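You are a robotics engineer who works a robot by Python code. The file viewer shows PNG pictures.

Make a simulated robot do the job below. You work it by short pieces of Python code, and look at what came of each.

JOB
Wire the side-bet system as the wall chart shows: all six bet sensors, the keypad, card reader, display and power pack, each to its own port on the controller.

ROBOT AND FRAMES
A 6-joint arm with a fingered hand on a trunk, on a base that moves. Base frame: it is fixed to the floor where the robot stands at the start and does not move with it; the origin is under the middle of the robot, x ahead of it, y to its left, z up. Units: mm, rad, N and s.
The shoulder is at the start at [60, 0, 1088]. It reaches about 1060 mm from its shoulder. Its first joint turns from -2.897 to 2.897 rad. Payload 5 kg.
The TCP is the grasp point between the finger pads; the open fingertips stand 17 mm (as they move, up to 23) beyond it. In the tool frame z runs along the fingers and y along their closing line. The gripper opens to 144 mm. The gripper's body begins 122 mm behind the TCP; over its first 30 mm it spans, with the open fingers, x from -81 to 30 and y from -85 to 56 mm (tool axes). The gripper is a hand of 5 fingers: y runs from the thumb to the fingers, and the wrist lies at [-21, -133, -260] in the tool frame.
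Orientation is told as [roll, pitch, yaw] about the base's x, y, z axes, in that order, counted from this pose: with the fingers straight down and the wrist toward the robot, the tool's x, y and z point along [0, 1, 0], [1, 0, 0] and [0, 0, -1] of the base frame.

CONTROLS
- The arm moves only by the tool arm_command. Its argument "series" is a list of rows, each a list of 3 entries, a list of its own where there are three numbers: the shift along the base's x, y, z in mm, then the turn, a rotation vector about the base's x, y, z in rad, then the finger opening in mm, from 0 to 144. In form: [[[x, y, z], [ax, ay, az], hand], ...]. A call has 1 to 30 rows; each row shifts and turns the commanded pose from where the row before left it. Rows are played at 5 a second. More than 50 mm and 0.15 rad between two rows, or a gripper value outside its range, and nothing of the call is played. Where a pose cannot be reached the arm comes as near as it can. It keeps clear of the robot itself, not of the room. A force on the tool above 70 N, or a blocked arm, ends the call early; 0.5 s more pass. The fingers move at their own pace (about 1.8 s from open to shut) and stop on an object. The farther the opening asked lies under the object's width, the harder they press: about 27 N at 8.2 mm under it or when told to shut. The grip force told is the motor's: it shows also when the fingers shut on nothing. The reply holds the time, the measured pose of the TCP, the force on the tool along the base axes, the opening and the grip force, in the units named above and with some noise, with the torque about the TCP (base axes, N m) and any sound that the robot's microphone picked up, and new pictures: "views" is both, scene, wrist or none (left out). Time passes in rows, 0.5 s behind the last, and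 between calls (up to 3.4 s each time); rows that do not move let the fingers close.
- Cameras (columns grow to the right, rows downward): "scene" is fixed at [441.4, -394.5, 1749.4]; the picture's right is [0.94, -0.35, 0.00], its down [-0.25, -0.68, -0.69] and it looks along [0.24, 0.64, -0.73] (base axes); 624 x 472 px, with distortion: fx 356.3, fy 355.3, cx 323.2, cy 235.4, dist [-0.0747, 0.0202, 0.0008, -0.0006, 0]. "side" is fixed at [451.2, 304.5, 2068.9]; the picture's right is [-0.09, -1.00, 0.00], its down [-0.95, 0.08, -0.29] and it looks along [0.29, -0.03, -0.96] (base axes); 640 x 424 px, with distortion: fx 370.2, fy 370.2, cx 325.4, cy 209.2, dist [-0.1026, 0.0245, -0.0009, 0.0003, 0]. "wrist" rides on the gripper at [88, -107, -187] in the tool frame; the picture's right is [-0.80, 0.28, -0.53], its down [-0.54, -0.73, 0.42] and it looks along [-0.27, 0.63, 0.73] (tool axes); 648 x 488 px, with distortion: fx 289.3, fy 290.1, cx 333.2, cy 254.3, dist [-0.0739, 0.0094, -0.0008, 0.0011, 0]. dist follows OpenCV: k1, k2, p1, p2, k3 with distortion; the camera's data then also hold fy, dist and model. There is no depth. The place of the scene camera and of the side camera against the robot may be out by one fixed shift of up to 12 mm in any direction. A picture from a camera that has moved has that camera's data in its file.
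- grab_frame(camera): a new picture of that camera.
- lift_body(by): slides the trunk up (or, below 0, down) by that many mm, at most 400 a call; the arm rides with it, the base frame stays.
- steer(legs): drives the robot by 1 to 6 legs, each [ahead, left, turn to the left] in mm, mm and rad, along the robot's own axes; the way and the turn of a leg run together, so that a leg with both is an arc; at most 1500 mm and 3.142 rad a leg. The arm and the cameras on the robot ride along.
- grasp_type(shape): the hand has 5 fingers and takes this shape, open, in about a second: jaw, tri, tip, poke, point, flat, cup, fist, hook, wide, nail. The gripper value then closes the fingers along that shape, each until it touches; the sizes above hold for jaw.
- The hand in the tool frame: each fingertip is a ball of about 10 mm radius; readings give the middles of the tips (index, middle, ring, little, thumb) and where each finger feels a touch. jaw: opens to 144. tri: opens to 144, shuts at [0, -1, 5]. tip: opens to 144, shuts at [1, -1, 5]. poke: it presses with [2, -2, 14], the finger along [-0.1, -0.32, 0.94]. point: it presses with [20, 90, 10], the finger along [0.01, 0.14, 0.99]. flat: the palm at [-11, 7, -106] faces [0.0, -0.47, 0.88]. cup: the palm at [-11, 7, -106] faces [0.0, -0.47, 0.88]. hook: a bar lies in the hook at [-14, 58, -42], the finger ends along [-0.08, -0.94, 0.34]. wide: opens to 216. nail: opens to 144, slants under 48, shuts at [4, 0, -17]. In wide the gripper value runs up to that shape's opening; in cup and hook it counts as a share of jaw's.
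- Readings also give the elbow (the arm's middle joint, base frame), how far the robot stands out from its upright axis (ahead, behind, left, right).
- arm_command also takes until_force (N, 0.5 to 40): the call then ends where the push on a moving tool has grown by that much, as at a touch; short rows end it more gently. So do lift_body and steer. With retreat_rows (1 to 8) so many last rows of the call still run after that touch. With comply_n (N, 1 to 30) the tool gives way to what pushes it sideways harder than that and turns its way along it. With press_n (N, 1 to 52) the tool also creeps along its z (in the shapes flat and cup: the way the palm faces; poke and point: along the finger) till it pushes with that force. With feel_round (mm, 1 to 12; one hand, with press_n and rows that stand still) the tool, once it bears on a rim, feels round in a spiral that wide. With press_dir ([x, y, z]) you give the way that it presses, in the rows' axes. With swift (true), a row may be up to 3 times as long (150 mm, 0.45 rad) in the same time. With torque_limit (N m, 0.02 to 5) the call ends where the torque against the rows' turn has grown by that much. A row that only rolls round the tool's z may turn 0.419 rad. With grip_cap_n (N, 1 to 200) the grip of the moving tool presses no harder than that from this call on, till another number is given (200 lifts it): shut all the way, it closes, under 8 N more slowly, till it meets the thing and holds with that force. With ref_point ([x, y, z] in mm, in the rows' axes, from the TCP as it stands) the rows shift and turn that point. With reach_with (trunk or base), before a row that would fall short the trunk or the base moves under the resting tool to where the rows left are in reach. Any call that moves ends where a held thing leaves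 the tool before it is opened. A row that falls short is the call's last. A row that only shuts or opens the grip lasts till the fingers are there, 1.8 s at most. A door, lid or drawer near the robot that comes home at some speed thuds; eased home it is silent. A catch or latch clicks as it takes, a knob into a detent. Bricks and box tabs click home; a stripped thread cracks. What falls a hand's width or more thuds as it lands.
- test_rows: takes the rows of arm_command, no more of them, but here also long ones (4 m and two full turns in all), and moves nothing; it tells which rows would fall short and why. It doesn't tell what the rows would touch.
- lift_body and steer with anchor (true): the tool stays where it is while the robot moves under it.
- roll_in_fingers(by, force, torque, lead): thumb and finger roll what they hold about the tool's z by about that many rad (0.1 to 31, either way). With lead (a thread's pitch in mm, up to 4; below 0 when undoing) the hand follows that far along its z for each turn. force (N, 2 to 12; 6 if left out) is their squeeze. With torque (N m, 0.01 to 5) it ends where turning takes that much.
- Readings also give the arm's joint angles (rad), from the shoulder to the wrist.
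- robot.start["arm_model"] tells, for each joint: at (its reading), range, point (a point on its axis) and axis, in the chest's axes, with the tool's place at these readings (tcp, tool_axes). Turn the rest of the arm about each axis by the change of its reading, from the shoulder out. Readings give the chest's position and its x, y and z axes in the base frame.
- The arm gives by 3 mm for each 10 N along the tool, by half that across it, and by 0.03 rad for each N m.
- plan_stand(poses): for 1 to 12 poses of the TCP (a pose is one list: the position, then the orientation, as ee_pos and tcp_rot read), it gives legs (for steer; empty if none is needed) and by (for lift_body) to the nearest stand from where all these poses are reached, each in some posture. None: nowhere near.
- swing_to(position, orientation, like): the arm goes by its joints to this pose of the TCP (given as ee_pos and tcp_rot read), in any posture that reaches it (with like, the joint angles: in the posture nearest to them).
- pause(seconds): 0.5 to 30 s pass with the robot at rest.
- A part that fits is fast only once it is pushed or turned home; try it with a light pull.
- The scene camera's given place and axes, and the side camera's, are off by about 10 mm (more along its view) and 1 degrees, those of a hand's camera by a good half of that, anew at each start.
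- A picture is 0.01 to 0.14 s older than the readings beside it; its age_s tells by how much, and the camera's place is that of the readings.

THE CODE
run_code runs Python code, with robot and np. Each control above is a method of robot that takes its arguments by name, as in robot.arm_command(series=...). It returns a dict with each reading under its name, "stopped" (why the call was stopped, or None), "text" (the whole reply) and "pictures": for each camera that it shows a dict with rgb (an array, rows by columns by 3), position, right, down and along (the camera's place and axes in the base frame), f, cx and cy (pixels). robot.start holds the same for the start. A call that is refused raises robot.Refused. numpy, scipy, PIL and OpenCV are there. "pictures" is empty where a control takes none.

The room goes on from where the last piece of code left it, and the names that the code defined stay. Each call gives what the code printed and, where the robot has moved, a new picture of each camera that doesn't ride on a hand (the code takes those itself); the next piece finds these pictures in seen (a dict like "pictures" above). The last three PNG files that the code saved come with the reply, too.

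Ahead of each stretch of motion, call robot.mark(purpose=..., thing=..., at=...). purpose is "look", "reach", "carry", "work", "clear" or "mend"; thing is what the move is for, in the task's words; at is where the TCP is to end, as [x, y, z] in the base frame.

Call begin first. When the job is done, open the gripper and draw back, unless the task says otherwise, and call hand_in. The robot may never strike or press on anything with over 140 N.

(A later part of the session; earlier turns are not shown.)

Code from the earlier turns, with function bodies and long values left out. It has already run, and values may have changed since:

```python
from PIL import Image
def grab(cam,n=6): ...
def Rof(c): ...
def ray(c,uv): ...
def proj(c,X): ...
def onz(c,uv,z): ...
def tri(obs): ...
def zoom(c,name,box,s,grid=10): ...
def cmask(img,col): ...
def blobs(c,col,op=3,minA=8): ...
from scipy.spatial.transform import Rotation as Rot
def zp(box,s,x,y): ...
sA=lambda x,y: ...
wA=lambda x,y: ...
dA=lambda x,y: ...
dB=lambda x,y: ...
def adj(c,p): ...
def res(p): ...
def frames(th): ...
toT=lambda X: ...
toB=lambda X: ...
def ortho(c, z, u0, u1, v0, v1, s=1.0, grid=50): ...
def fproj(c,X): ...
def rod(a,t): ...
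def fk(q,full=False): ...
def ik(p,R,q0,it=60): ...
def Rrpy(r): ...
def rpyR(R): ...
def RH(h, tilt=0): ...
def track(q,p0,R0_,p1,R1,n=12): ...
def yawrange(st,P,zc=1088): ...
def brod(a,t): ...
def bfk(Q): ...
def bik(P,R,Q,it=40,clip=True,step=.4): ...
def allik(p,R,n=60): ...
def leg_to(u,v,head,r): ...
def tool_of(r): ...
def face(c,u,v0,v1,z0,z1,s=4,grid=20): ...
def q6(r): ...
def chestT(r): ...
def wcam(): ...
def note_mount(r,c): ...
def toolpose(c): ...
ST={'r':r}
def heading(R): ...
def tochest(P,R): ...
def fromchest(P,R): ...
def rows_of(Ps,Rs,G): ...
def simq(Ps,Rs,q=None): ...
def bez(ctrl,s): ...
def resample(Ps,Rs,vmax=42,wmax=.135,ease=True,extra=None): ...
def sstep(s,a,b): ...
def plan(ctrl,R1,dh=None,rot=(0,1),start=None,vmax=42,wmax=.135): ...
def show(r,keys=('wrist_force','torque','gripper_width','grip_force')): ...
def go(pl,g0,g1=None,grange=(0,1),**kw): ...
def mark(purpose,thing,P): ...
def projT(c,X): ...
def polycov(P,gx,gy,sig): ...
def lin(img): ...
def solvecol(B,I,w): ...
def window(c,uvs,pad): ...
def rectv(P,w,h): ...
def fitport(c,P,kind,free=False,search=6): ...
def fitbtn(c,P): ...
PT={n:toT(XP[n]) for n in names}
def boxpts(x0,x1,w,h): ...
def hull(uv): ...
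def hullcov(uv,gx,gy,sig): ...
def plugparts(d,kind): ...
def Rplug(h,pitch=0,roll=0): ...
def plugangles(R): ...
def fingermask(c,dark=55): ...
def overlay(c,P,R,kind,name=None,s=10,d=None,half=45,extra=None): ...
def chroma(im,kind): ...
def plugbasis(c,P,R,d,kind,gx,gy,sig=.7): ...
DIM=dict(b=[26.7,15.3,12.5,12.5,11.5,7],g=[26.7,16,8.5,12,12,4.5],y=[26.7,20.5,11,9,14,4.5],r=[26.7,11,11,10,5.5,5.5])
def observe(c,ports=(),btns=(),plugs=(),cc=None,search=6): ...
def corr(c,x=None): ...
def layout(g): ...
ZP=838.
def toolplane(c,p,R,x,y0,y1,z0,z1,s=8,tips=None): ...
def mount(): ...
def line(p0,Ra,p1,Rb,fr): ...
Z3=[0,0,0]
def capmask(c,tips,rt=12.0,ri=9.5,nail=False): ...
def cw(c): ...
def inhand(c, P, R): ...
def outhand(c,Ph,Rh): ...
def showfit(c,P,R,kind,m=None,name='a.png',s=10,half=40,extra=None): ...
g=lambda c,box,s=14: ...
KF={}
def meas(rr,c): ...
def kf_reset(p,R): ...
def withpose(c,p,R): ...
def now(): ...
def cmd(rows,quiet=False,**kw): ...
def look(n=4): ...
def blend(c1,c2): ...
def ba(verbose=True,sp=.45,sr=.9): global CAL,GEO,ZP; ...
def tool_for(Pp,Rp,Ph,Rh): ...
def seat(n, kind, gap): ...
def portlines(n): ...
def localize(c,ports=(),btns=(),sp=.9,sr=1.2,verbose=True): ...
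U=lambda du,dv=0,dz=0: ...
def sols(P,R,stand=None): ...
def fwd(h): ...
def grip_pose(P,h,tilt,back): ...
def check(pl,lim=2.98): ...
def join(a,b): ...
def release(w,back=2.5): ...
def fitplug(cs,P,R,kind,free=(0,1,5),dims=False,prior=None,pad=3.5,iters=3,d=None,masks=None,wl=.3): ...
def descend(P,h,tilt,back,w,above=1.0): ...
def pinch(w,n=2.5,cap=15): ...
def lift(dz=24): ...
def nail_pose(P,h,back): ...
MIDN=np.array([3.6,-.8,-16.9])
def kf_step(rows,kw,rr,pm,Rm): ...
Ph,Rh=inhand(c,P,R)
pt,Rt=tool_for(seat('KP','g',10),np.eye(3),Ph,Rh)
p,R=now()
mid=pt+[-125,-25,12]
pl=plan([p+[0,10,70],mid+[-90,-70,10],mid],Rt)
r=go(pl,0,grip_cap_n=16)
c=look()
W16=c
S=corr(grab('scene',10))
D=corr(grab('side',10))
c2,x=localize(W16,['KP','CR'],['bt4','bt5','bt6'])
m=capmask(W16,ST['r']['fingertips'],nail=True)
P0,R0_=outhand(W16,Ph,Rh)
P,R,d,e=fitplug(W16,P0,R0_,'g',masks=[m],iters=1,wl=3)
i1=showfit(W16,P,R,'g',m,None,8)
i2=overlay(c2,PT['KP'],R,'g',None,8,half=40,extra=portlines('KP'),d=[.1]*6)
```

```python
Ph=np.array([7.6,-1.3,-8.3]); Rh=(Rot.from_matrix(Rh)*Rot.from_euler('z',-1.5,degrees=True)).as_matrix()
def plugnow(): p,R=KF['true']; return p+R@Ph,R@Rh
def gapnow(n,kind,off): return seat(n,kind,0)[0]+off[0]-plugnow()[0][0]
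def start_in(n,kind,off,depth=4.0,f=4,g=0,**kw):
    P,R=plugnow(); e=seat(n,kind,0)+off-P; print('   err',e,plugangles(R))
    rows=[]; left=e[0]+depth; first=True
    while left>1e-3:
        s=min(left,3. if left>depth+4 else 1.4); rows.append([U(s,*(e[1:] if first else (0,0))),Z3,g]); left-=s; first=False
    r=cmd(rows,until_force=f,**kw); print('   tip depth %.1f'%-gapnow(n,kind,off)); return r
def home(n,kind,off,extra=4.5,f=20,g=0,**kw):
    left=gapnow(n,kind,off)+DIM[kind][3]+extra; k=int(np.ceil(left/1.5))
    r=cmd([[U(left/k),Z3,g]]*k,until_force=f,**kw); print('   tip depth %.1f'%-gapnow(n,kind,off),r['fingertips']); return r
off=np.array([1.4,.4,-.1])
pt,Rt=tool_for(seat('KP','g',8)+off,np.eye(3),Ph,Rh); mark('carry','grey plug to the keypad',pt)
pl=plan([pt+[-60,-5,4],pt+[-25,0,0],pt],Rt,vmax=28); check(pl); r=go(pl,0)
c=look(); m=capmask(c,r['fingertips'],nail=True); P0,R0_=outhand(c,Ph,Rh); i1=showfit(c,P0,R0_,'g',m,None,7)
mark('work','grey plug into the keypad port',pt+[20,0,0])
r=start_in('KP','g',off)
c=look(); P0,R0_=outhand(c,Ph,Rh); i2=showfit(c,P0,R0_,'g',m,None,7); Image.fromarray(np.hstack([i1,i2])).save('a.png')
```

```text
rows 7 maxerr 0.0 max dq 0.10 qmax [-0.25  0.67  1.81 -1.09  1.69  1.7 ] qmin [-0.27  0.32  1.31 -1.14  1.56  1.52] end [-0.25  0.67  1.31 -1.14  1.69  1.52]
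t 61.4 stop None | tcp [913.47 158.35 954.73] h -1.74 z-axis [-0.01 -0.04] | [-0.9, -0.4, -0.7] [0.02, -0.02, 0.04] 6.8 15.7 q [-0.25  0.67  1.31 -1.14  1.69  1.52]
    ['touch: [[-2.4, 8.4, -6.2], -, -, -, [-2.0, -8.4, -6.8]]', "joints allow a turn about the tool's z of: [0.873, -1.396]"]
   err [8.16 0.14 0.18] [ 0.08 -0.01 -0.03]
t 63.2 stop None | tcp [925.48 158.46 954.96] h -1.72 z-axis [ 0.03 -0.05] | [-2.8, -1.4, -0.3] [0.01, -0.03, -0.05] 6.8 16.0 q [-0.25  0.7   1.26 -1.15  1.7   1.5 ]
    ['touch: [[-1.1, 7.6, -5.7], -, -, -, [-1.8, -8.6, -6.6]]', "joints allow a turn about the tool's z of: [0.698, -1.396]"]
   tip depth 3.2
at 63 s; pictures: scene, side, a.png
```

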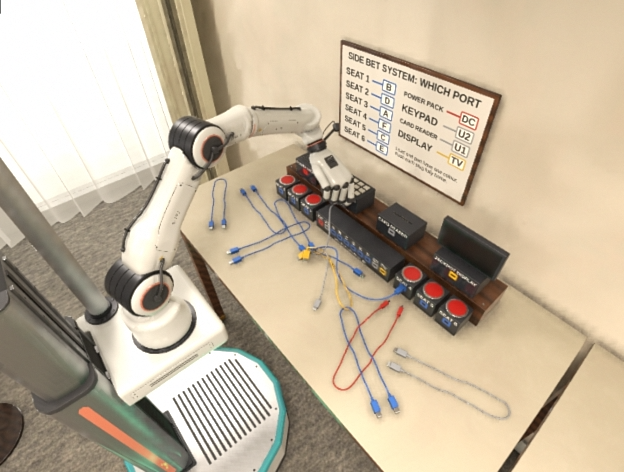

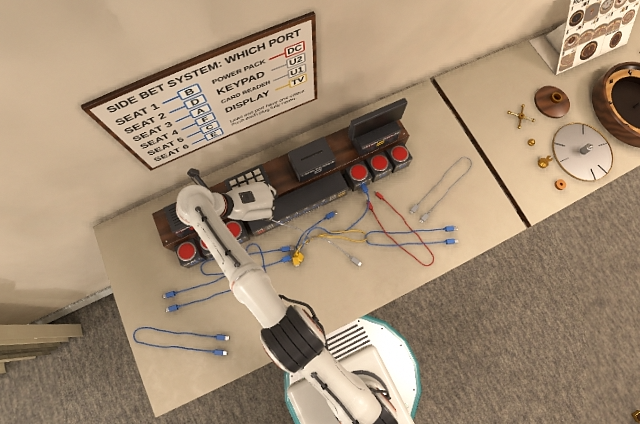

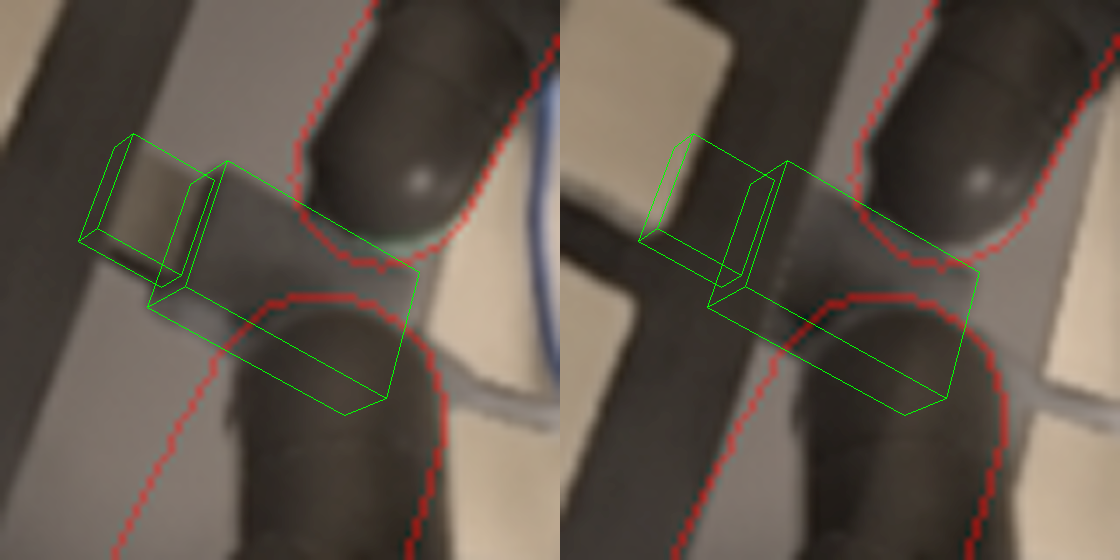

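```python
r=home('KP','g',off,f=12)
c=look(); P0,R0_=outhand(c,Ph,Rh); showfit(c,P0,R0_,'g',capmask(c,r['fingertips'],nail=True),'a.png',9)
```

```text
t 65.3 stop None | tcp [937.37 158.29 954.95] h -1.70 z-axis [ 0.06 -0.07] | [-3.3, -1.6, 1.1] [0.03, -0.02, 0.05] 6.9 16.0 q [-0.24  0.74  1.19 -1.16  1.73  1.47]
    ['touch: [[-0.6, 7.9, -6.0], -, -, -, [-2.5, -9.3, -7.0]]', "joints allow a turn about the tool's z of: [0.698, -1.396]"]
   tip depth 15.5 [[5.0, 14.0, -15.7], [-12.3, -3.2, -82.9], [-35.7, -5.8, -93.1], [-53.1, -6.6, -100.0], [3.1, -16.9, -17.4]]
at 66 s; pictures: scene, side, a.png
```

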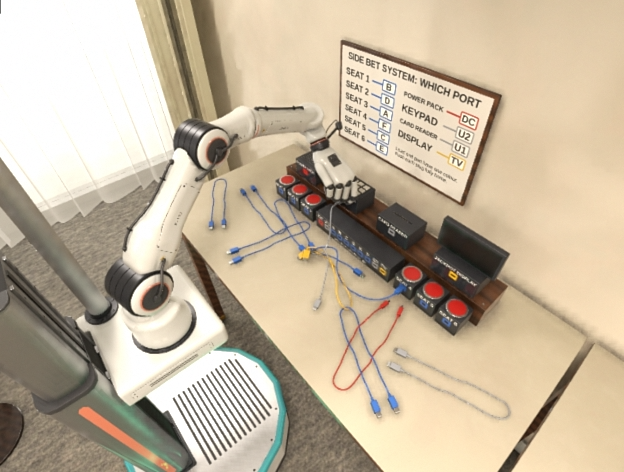

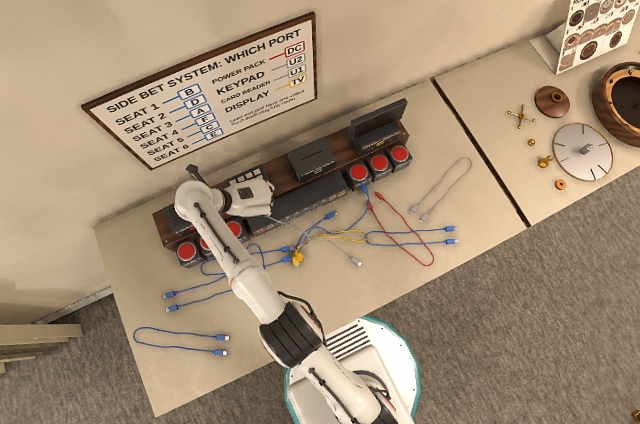

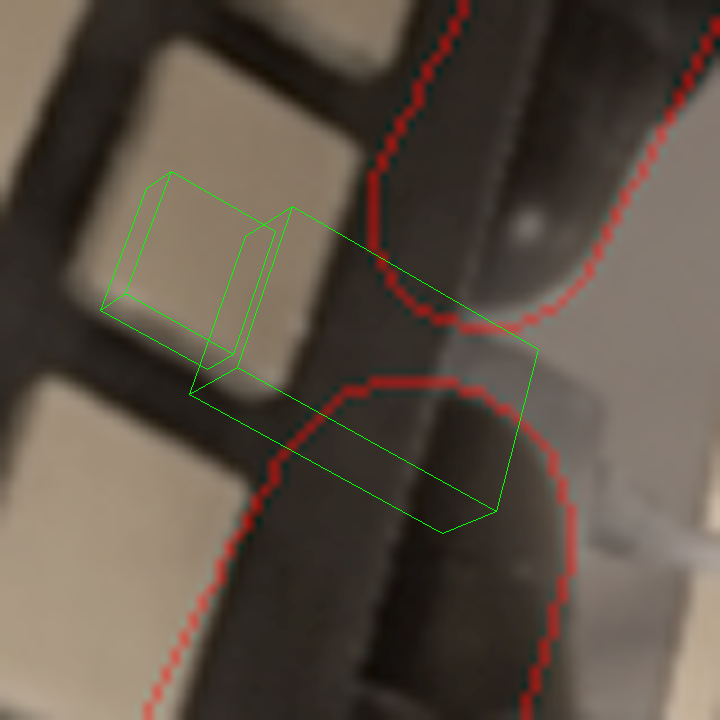

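```python
mark('work','grey plug into the keypad port',now()[0]+[-4,0,-7])
r=cmd([[Z3,Z3,21],[U(-6,0,-2),Z3,21],[U(-6,0,-5),Z3,21],[Z3,Z3,0],[Z3,Z3,0]],grip_cap_n=20); print(r['fingertips'])
c=look(); m=capmask(c,r['fingertips'],nail=True); Pp=seat('KP','g',-7.6)+off; Ph,Rh=inhand(c,Pp,np.eye(3)); print(Ph); showfit(c,Pp,np.eye(3),'g',m,'a.png',9)
```

```text
t 69.6 stop None | tcp [925.3  158.13 948.2 ] h -1.68 z-axis [ 0.1  -0.09] | [-2.0, -1.4, 1.8] [-0.01, -0.01, 0.0] 12.6 19.6 q [-0.25  0.7   1.26 -1.14  1.69  1.52]
    ['mean force: [-1.51, -0.71, 0.03]', 'touch: [[1.7, 8.1, -12.6], -, -, -, [3.6, -9.0, -16.1]]', "joints allow a turn about the tool's z of: [0.873, -1.396]"]
[[4.8, 15.8, -15.7], [-11.6, -5.1, -79.5], [-35.4, -8.6, -88.9], [-52.2, -9.4, -96.6], [3.1, -16.4, -18.8]]
[ 11.83  -1.97 -14.43]
at 70 s; pictures: scene, side, a.png
```

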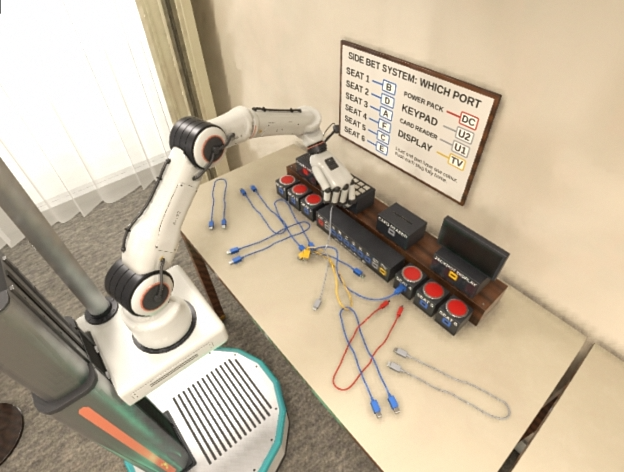

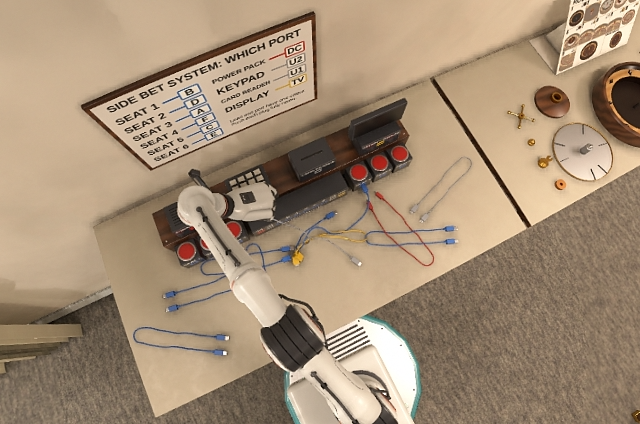

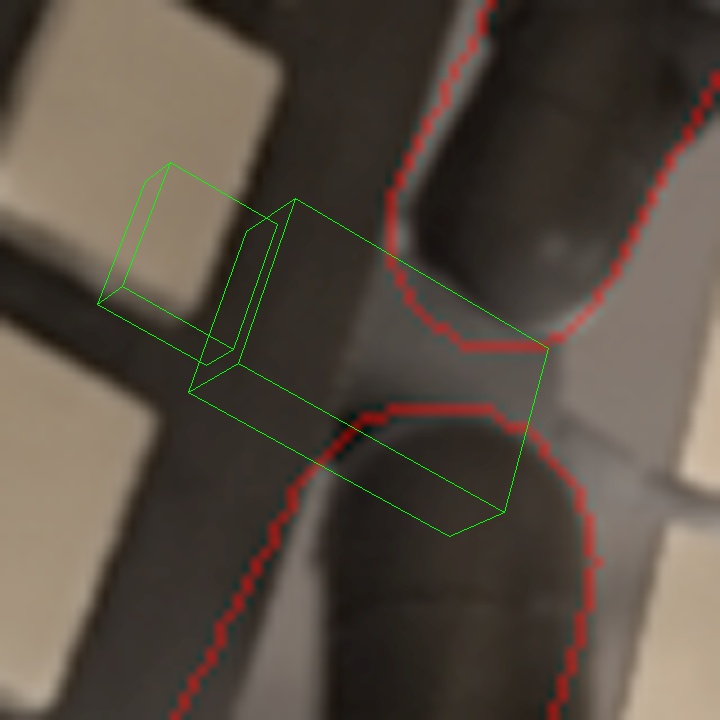

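```python
r=cmd([[U(1.4),Z3,0]]*7,until_force=16); print(r['fingertips'])
c=look(); m=capmask(c,r['fingertips'],nail=True); Pp=seat('KP','g',-10.5)+off; print(inhand(c,Pp,np.eye(3))[0]); showfit(c,Pp,np.eye(3),'g',m,'a.png',9)
```

```text
t 71.2 stop None | tcp [934.99 158.24 948.01] h -1.68 z-axis [ 0.1  -0.09] | [-9.9, -3.5, 2.7] [0.07, -0.17, 0.01] 12.0 20.1 q [-0.25  0.73  1.22 -1.15  1.7   1.5 ]
    ['touch: [[2.2, 8.0, -12.6], -, -, -, [1.1, -7.8, -15.9]]', "joints allow a turn about the tool's z of: [0.698, -1.396]", 'heard: snap']
[[4.8, 15.8, -15.7], [-12.4, -2.6, -83.1], [-35.0, -6.3, -93.2], [-52.3, -8.1, -100.4], [1.1, -16.0, -18.8]]
[  6.63  -1.01 -14.87]
at 71 s; pictures: scene, side, a.png
```

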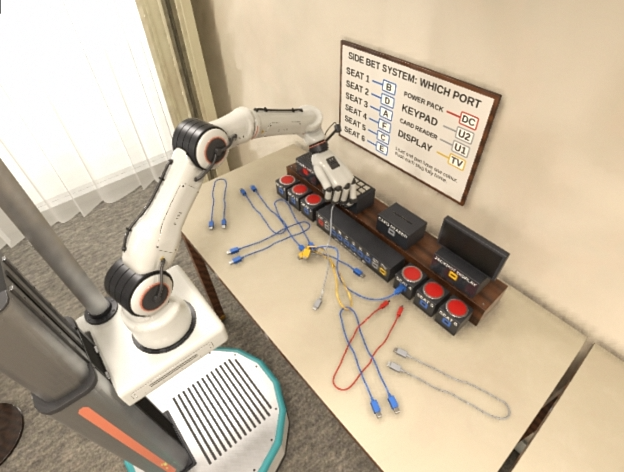

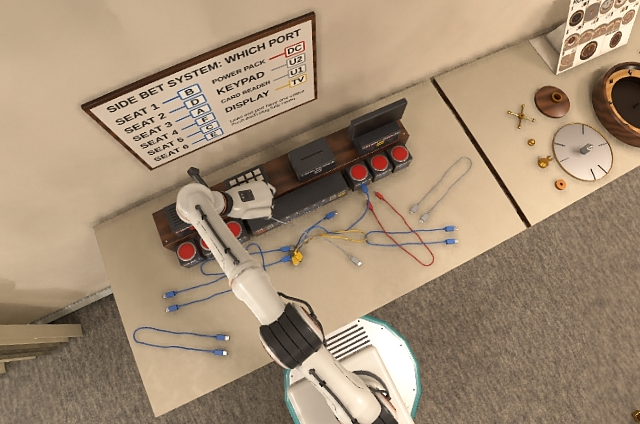

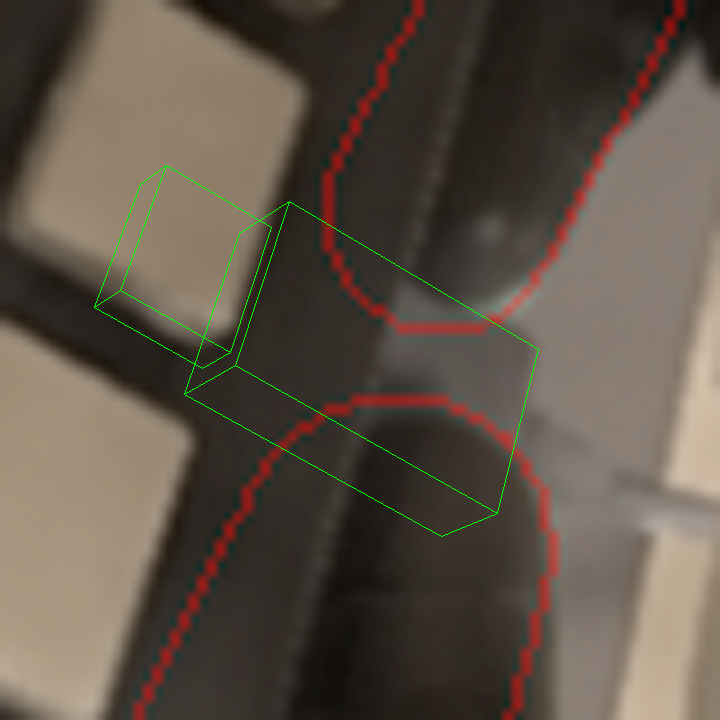

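```python
S=corr(grab('scene',10)); D=corr(grab('side',10))
zoom(S,'a.png',(270,200,420,330),9); zoom(D,'b.png',(265,190,395,290),10)
P=toT(tri([(S,(317,302)),(D,(355.5,261))])[0]); print(P)
P[2]=ZP+4.1; P,R,d,e=fitplug([S,D],P,Rplug(-140),'g'); print(P,plugangles(R),e); PG1,HG1=P,heading(R)
Image.fromarray(np.hstack([overlay(S,P,R,'g',None,16,half=18),overlay(D,P,R,'g',None,16,half=18)])).save('c.png')
```

```text
[650.57 -51.71 857.23]
[654.47 -50.5  848.06] [-154.39   -0.      0.  ] 1.1017383418819369
at 71 s; pictures: a.png, b.png, c.png
```

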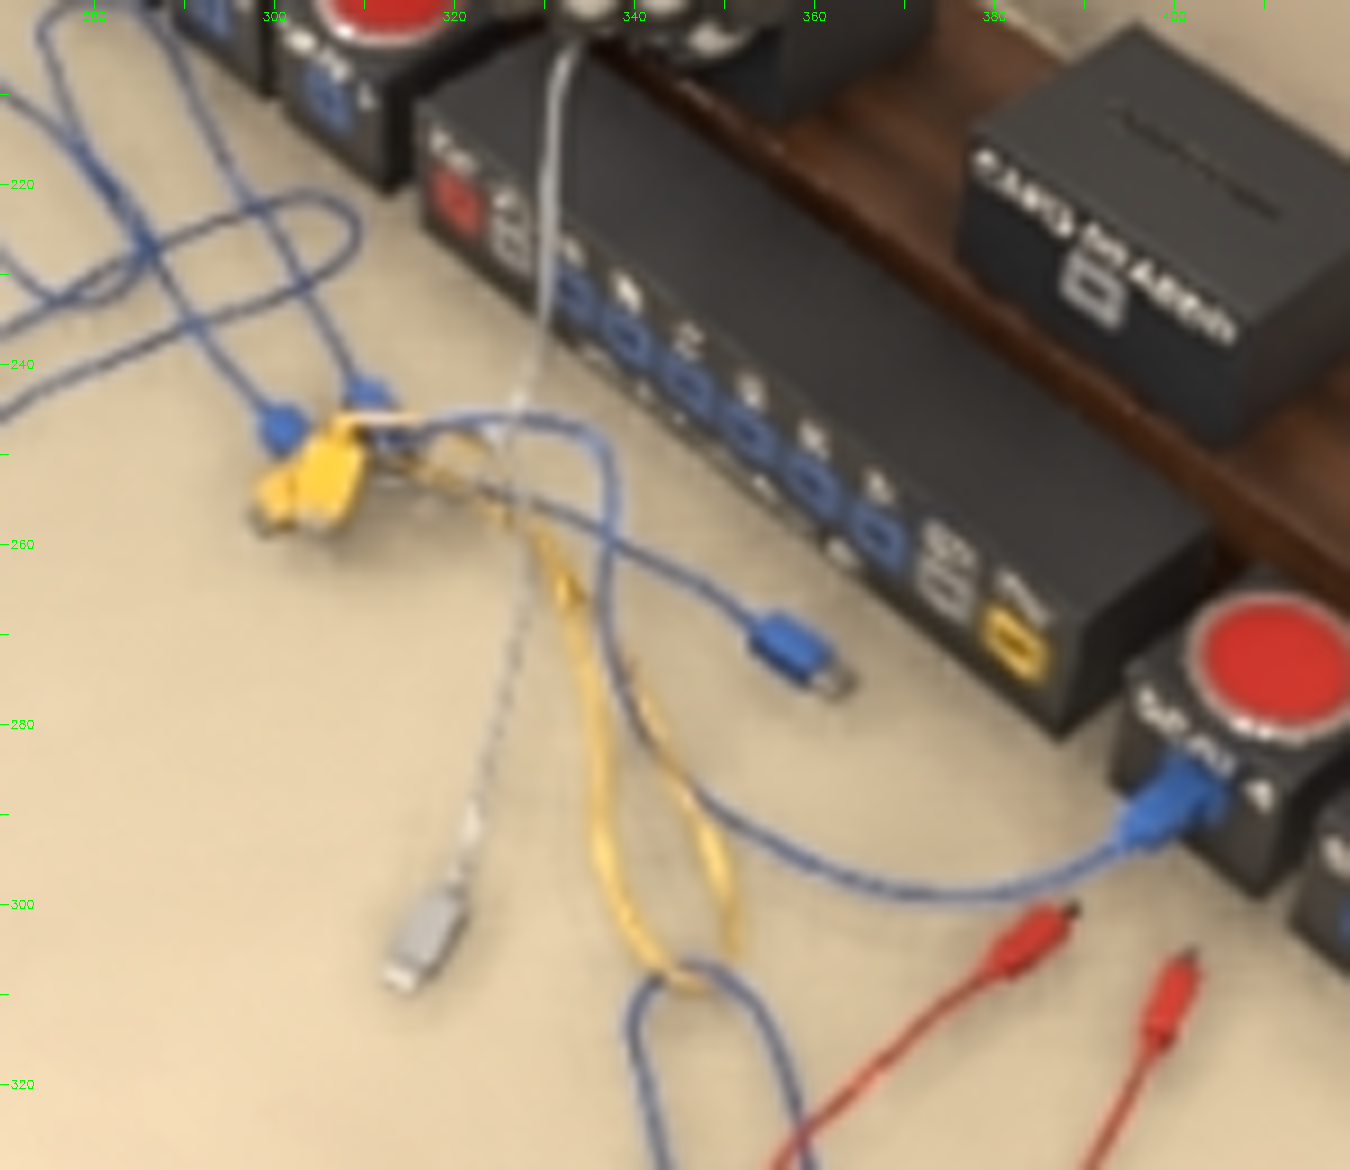

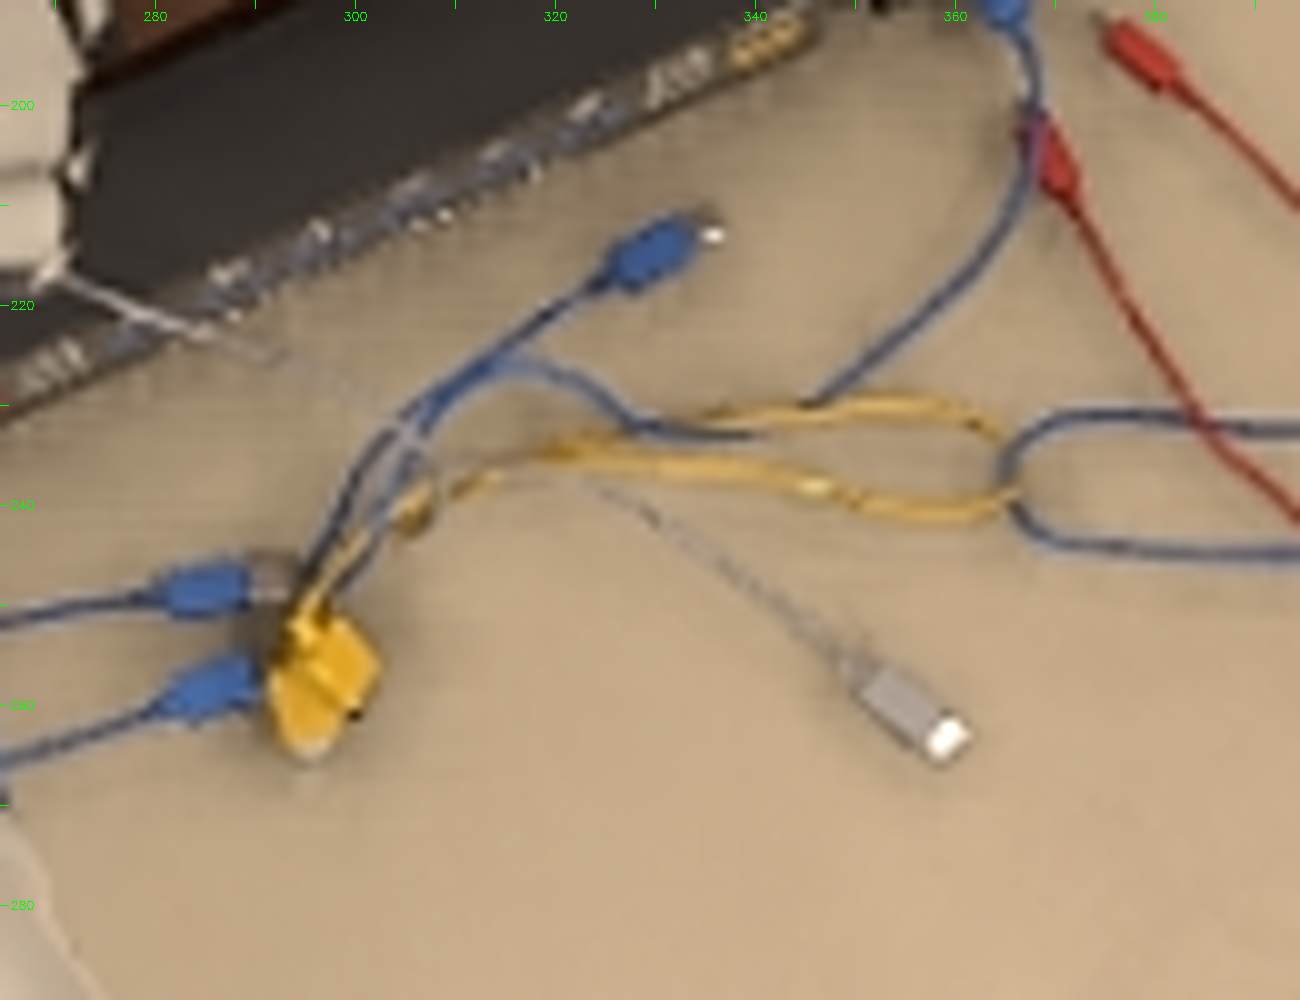

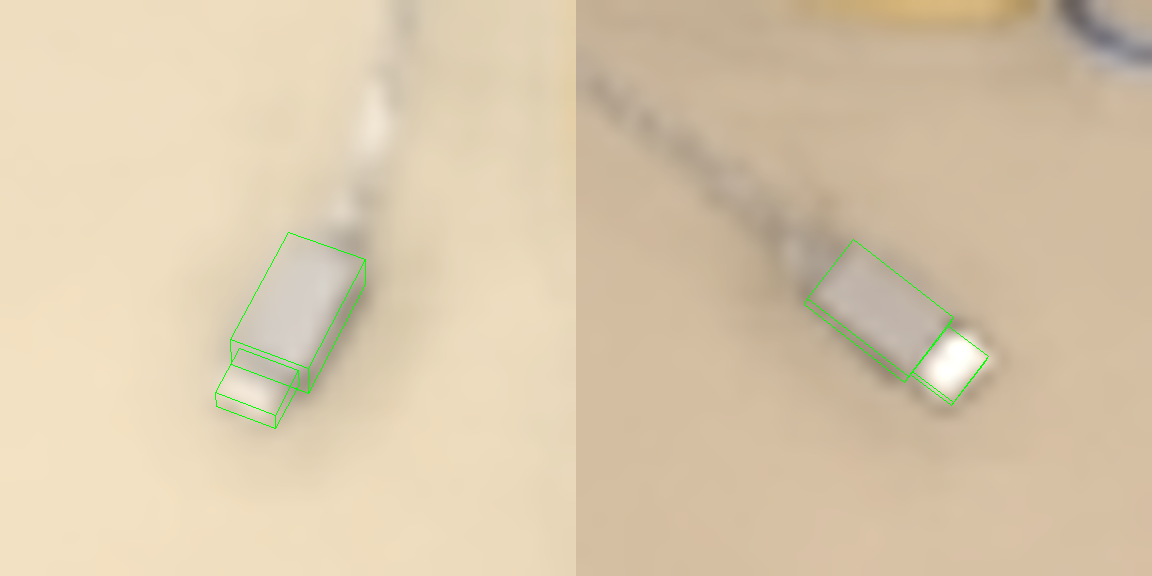

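```python
pg,Rg=nail_pose(PG1,HG1,4); print(pg,[q.round(2) for q in sols(pg,Rg)],[q.round(2) for q in sols(pg+[0,0,28],Rg)])
p,R=now(); p=p+[-3,0,0]
pl=plan([p+[-45,0,45],p+[-150,-30,70],pg+[0,0,140],pg+[0,0,26]],Rg,rot=(.1,.92),start=(p,R))
if check(pl):
    release(26,3)
    mark('reach','other plug of the keypad lead',pg)
    r=go(pl,26,25); c=look(); m=capmask(c,r['fingertips'],nail=True)
    P,R,d,e=fitplug(c,PG1,Rplug(HG1),'g',masks=[m]); print(P,plugangles(R),e); showfit(c,P,R,'g',m,'b.png',8,50); zoom(c,'a.png',(0,0,648,488),2,0); W17=c
```

```text
[660.98 -46.5  836.36] [] []
rows 24 maxerr 11.7 max dq 0.11 qmax [ 0.56  0.73  1.76 -0.18  2.32  3.  ] qmin [-0.25  0.47  1.22 -1.15  1.69  1.5 ] end [ 0.56  0.55  1.76 -0.18  1.69  3.  ]
at 71 s; pictures: none, as the robot has not moved
```

```python
for h in(-150,-148,-146,-144):
    pg,Rg=nail_pose(PG1,h,4); print(h,[q.round(2) for q in sols(pg,Rg)])
pg,Rg=nail_pose(PG1,-147,4); p,R=now()
pl=plan([p+[-45,0,45],p+[-150,-30,70],pg+[0,0,140],pg+[0,0,0]],Rg,rot=(.1,.92)); check(pl)
print(robot.test_rows(series=rows_of(pl[0],pl[1],[25]*len(pl[0])))['text'])
```

```text
-150 [array([ 0.54,  0.6 ,  1.75, -0.2 ,  1.65,  3.  ])]
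-148 [array([ 0.53,  0.6 ,  1.75, -0.22,  1.66,  2.98])]
-146 [array([ 0.52,  0.61,  1.74, -0.23,  1.67,  2.96])]
-144 [array([ 0.51,  0.61,  1.74, -0.25,  1.68,  2.94])]
rows 23 maxerr 0.0 max dq 0.11 qmax [ 0.53  0.73  1.74 -0.23  2.3   2.97] qmin [-0.25  0.5   1.22 -1.16  1.67  1.5 ] end [ 0.53  0.6   1.74 -0.23  1.67  2.97]
every row is in reach
fingertips at the last pose, as now bent (base frame): [[618.0, 199.0, 852.0], [643.0, 202.0, 920.0], [659.0, 219.0, 929.0], [671.0, 231.0, 936.0], [647.0, 183.0, 855.0]]
at 71 s; pictures: scene, side
```

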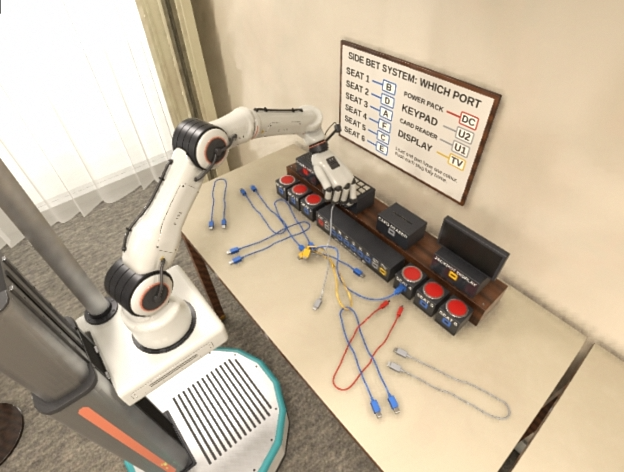

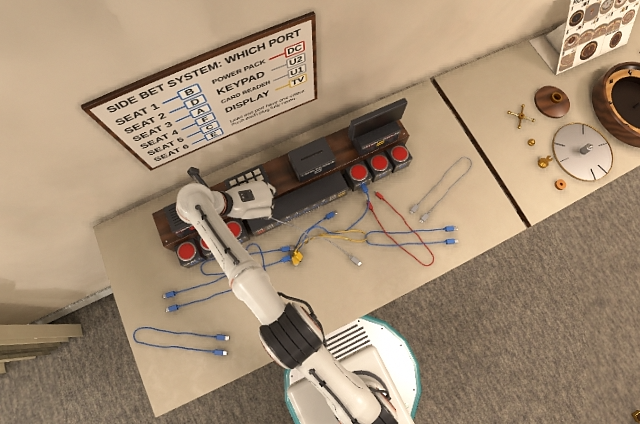

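```python
release(26,3)
p,R=now(); pl=plan([p+[-35,0,55],p+[-150,-30,80],pg+[0,0,140],pg+[0,0,26]],Rg,rot=(.1,.92))
if check(pl):
    mark('reach','other plug of the keypad lead',pg)
    r=go(pl,26,26); c=look(); m=capmask(c,r['fingertips'],nail=True)
    P,R,d,e=fitplug(c,PG1,Rplug(HG1),'g',masks=[m]); print(P,plugangles(R),e); showfit(c,P,R,'g',m,'b.png',8,50); zoom(c,'a.png',(0,0,648,488),2,0); W17=c
```

```text
t 72.3 stop None | tcp [932.25 158.2  947.96] h -1.67 z-axis [ 0.11 -0.1 ] | [-1.0, 0.0, -0.7] [-0.04, -0.01, 0.02] 16.3 0.1 q [-0.25  0.73  1.23 -1.15  1.7   1.5 ]
    ["joints allow a turn about the tool's z of: [0.698, -1.396]"]
rows 23 maxerr 0.0 max dq 0.11 qmax [ 0.53  0.73  1.75 -0.25  2.33  2.95] qmin [-0.25  0.47  1.23 -1.17  1.7   1.49] end [ 0.53  0.55  1.75 -0.25  1.73  2.95]
t 78.1 stop None | tcp [660.28 -45.7  862.31] h -146.99 z-axis [-0.05 -0.1 ] | [0.6, 0.3, 0.0] [-0.01, 0.0, 0.0] 26.0 0.1 q [ 0.52  0.56  1.74 -0.25  1.72  2.96]
    ["joints allow a turn about the tool's z of: [0.0, -3.316]"]
[654.7  -51.03 848.06] [-155.42   -0.      0.  ] 0.9869594919223792
at 78 s; pictures: scene, side, b.png, a.png
```

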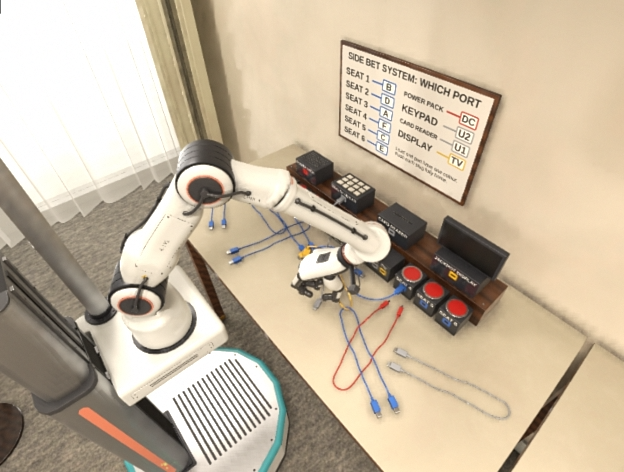

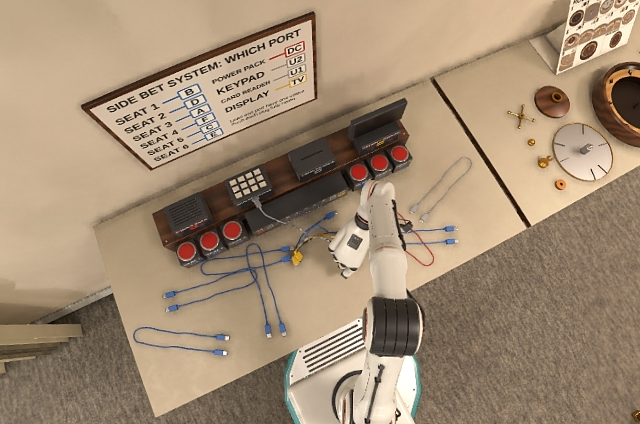

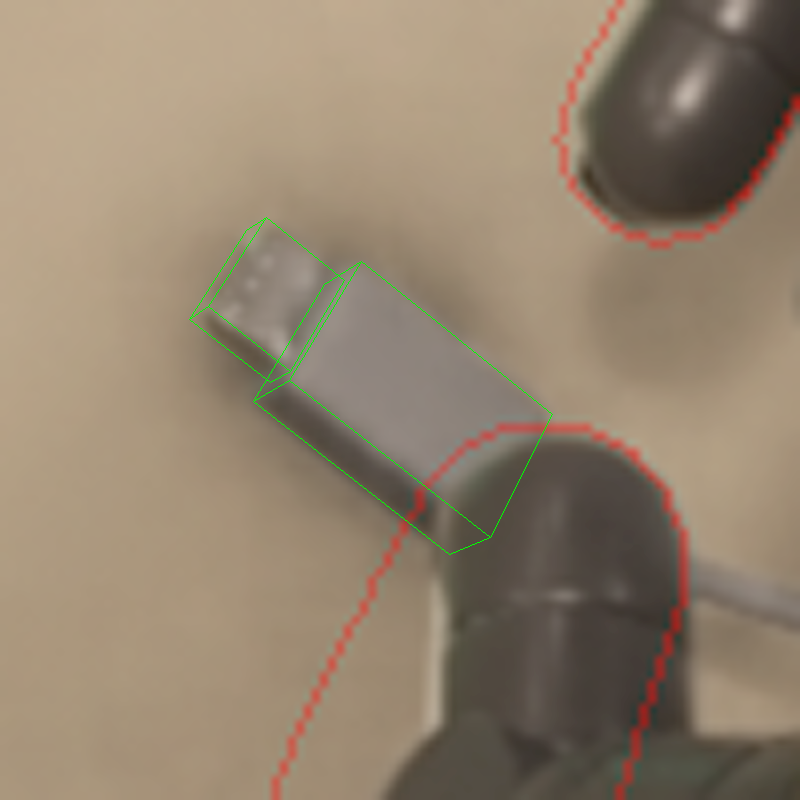

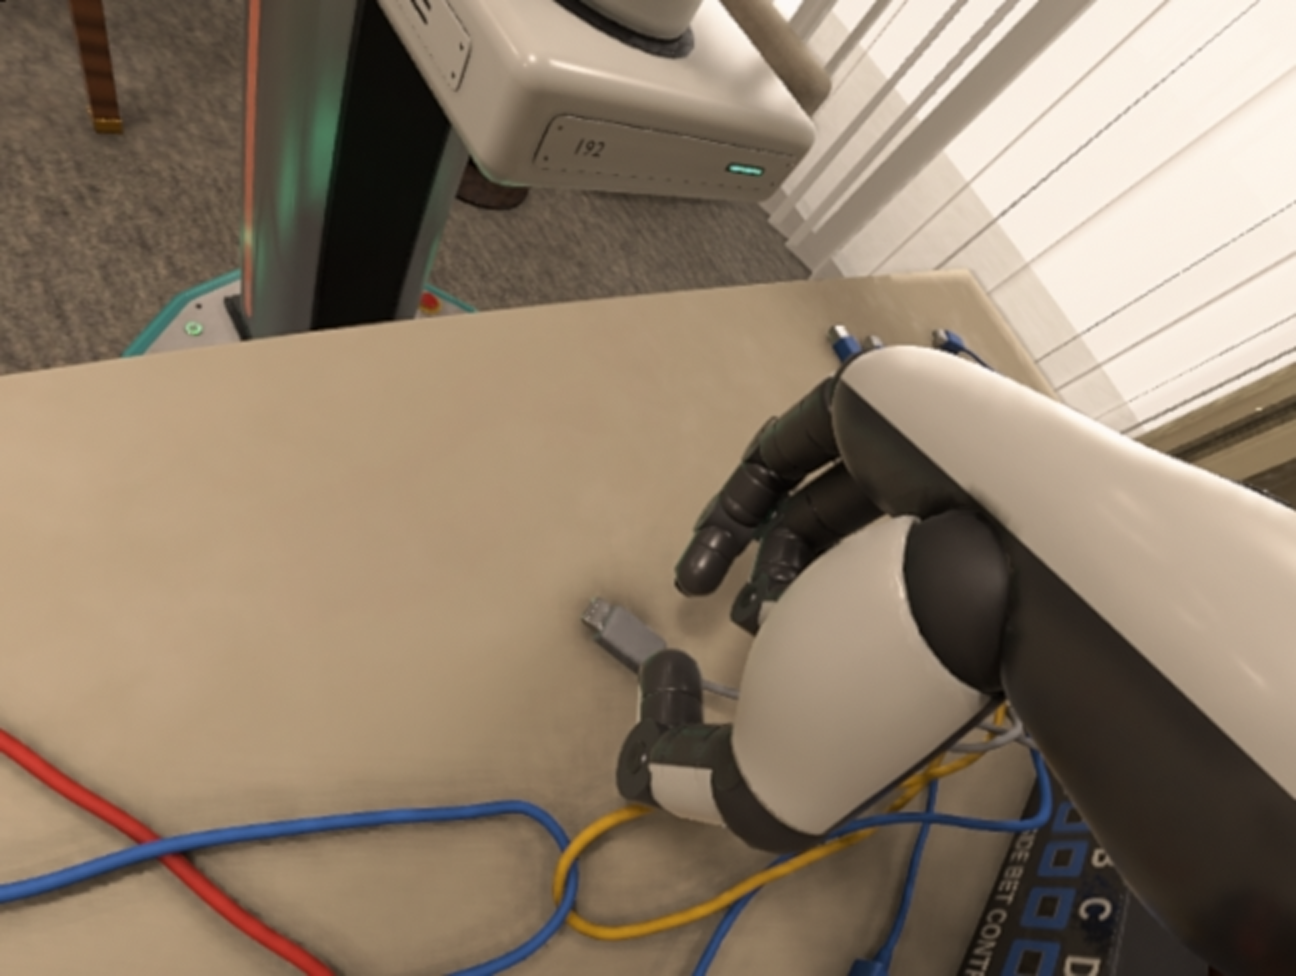

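```python
def nail_pick(PG,hplug,hhand,back,kind='g',w=26):
    Rg=RH(hhand,0); Pg=np.array(PG,float)-back*fwd(hplug); pg=Pg-Rg@MIDN; p,R=now()
    Ps,Rs,_=line(p,R,np.r_[pg[:2],842.5],Rg,[.25,.55,.8,1]); Ps[1:,:2]=p[:2]+(pg[:2]-p[:2])*np.array([.5,.9,1,1])[:,None]
    Ps=np.vstack([Ps]+[np.r_[pg[:2],842.5-1.3*k] for k in range(1,6)]); Rs=np.concatenate([Rs,[Rg]*5])
    cmd(rows_of(Ps,Rs,[w]*len(Ps)),until_force=2)
    return pinch(w,3,5)
def release(w,back=2.5):
    p,R=now(); mark('clear','seated plug',p+[-15,0,35]); r=cmd([[U(-back),Z3,w],[Z3,Z3,w],[Z3,Z3,w]])
    if r['gripper_width']<w-4: r=cmd([[Z3,Z3,w]])
    return r
r=nail_pick(P,heading(R),-147.5,3); print(r['fingertips'])
c=look(); m=capmask(c,r['fingertips'],nail=True); P,R,d,e=fitplug(c,P,Rplug(-147),'g',masks=[m],iters=2); Ph,Rh=inhand(c,P,R); print(P,plugangles(R),e,Ph); i1=showfit(c,P,R,'g',m,None,8)
mark('carry','grey plug to port U2',PT['U2']-[40,0,10])
r=cmd([[U(0,0,4),Z3,0]]+[[U(0,0,8),Z3,0]]*3); print(r['fingertips'])
c=look(); m=capmask(c,r['fingertips'],nail=True); P0,R0_=outhand(c,Ph,Rh); P,R,d,e=fitplug(c,P0,R0_,'g',masks=[m],iters=2); print(P0,P,plugangles(R),e,inhand(c,P,R)[0]); W18=c
i2=showfit(c,P,R,'g',m,None,8); Image.fromarray(np.hstack([i1,i2])).save('a.png')
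```

```text
t 80.3 stop None | tcp [660.4  -47.05 835.94] h -147.50 z-axis [-0.03 -0.03] | [0.1, 0.4, -0.1] [0.04, 0.01, 0.04] 26.0 0.0 q [ 0.52  0.6   1.74 -0.22  1.66  2.98]
    ["joints allow a turn about the tool's z of: [0.0, -3.142]"]
t 82.4 stop None | tcp [660.55 -47.16 833.43] h -147.48 z-axis [-0.07 -0.08] | [-0.4, 0.0, 0.9] [-0.01, 0.0, -0.01] 13.5 4.7 q [ 0.52  0.61  1.75 -0.22  1.66  2.98]
    ['mean force: [-0.34, 0.34, 1.63]', 'touch: [[6.0, 6.6, -15.7], -, -, -, [2.8, -9.7, -16.2]]', "joints allow a turn about the tool's z of: [0.0, -3.142]"]
[[4.7, 15.3, -16.3], [-11.8, -6.5, -75.9], [-35.2, -8.7, -85.6], [-52.2, -10.9, -93.8], [3.0, -19.0, -18.3]]
[655.32 -52.34 848.06] [-150.61   -0.      0.  ] 1.141105350548808 [  7.38  -1.32 -14.13]
t 83.6 stop None | tcp [660.49 -47.32 861.42] h -147.47 z-axis [-0.07 -0.11] | [0.2, 0.0, 0.5] [-0.02, 0.03, 0.02] 12.9 5.4 q [ 0.53  0.56  1.74 -0.25  1.72  2.96]
    ['touch: [[5.2, 6.6, -16.1], -, -, -, [2.4, -10.2, -14.8]]', "joints allow a turn about the tool's z of: [0.0, -3.316]"]
[[4.7, 15.3, -16.3], [-12.2, -4.3, -79.6], [-35.4, -7.1, -91.0], [-52.5, -9.4, -97.9], [3.0, -19.0, -18.3]]
[654.89 -52.65 875.56] [655.   -52.72 875.56] [-149.27   -0.03    0.04] 1.0330833288403705 [  7.33  -1.44 -14.13]
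at 84 s; pictures: scene, side, a.png
```

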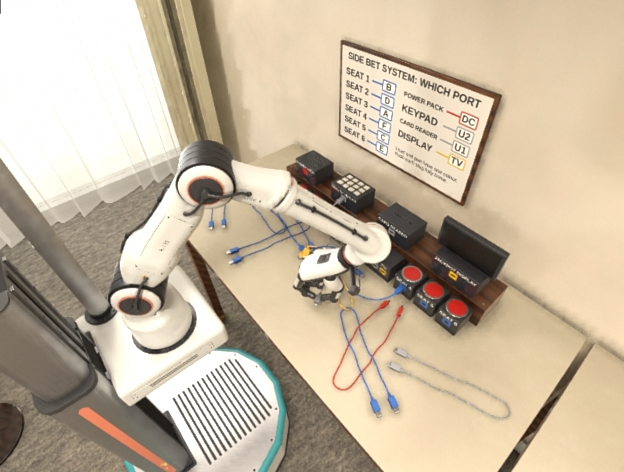

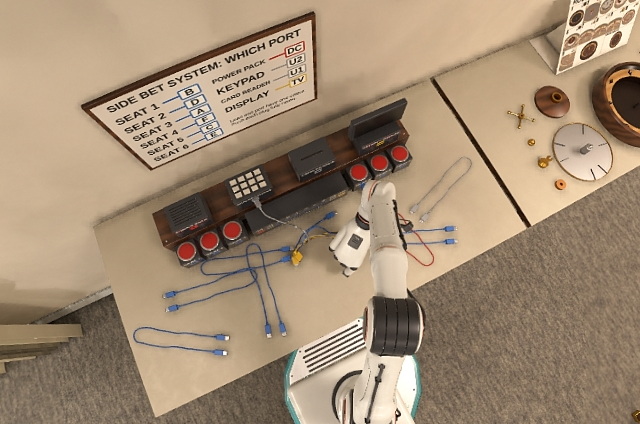

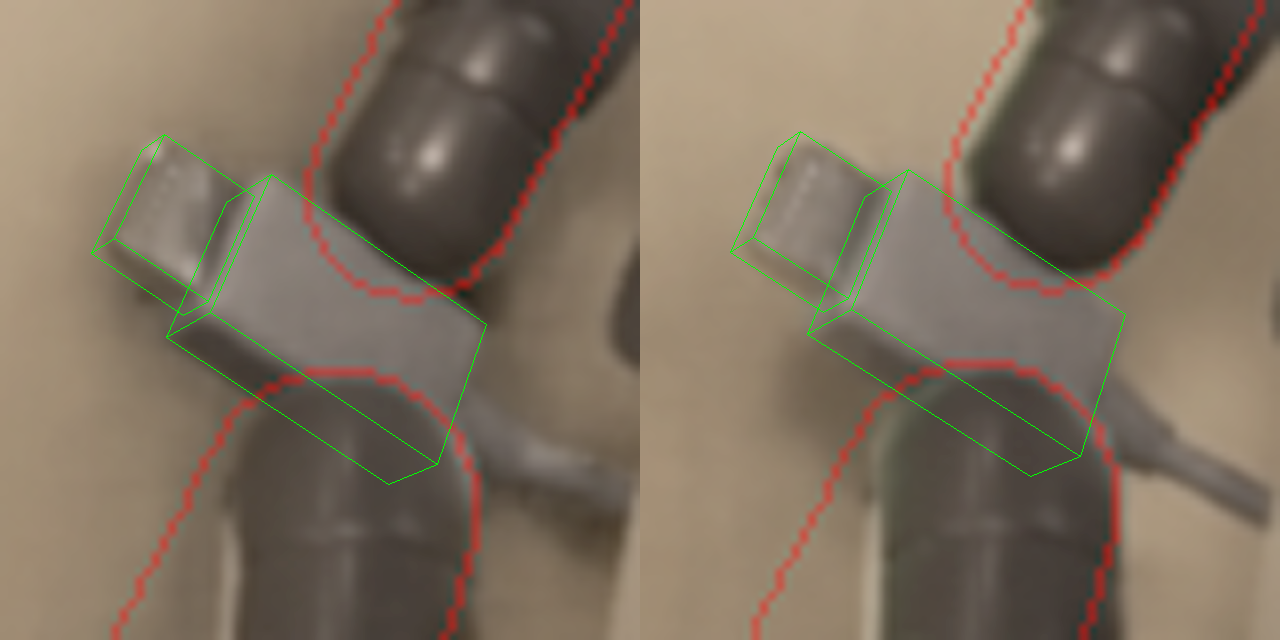

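```python
Ph,Rh=inhand(c,P,R); Ph[2]+=.2
pt,Rt=tool_for(seat('U2','g',9),np.eye(3),Ph,Rh); mark('carry','grey plug to port U2',pt); p,R=now()
pl=plan([p+[15,-5,35],pt+[-110,-5,35],pt+[-50,0,5],pt],Rt,rot=(0,.8),dh=heading(Rt)-heading(R)); check(pl); r=go(pl,0,grip_cap_n=18); print(r['fingertips'])
c=look(); W19=c; c2,x=localize(c,['CR'],['bt4','bt5','bt6'])
m=capmask(c,r['fingertips'],nail=True); P0,R0_=outhand(c,Ph,Rh); P,R,d,e=fitplug(c,P0,R0_,'g',masks=[m],iters=1,wl=1); print(P0,P,plugangles(R),e,inhand(c,P,R)[0])
showfit(c,P0,R0_,'g',m,'b.png',9); zoom(c,'a.png',(0,0,648,488),2,0)
```

```text
rows 23 maxerr 0.0 max dq 0.10 qmax [ 0.53  0.61  1.96 -0.25  1.93  2.96] qmin [ 0.14  0.39  1.59 -1.16  1.01  1.69] end [ 0.14  0.52  1.8  -1.14  1.05  1.69]
t 89.2 stop None | tcp [831.41 -76.94 864.26] h 1.79 z-axis [0.08 0.02] | [0.3, -0.9, 0.0] [0.0, 0.03, 0.01] 11.7 18.6 q [ 0.14  0.52  1.79 -1.14  1.06  1.69]
    ['touch: [[2.8, 6.7, -12.6], -, -, -, [1.8, -10.5, -12.4]]', "joints allow a turn about the tool's z of: [2.618, -0.873]"]
[[5.2, 14.1, -15.9], [-11.8, -4.2, -83.2], [-35.9, -6.1, -93.6], [-52.5, -8.0, -99.6], [3.0, -18.1, -18.4]]
loc [-0.61  0.36  0.68  0.51  0.01 -1.96] {'CR': [-0.1, -0.4], 'bt4': [0.2, 0.4], 'bt5': [-0.0, 0.1], 'bt6': [0.0, -0.0]}
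[838.67 -74.94 878.  ] [839.78 -74.49 878.  ] [-0.68 -0.18 -0.09] 2.773203012787159 [  8.45  -1.85 -13.93]
at 89 s; pictures: scene, side, b.png, a.png
```

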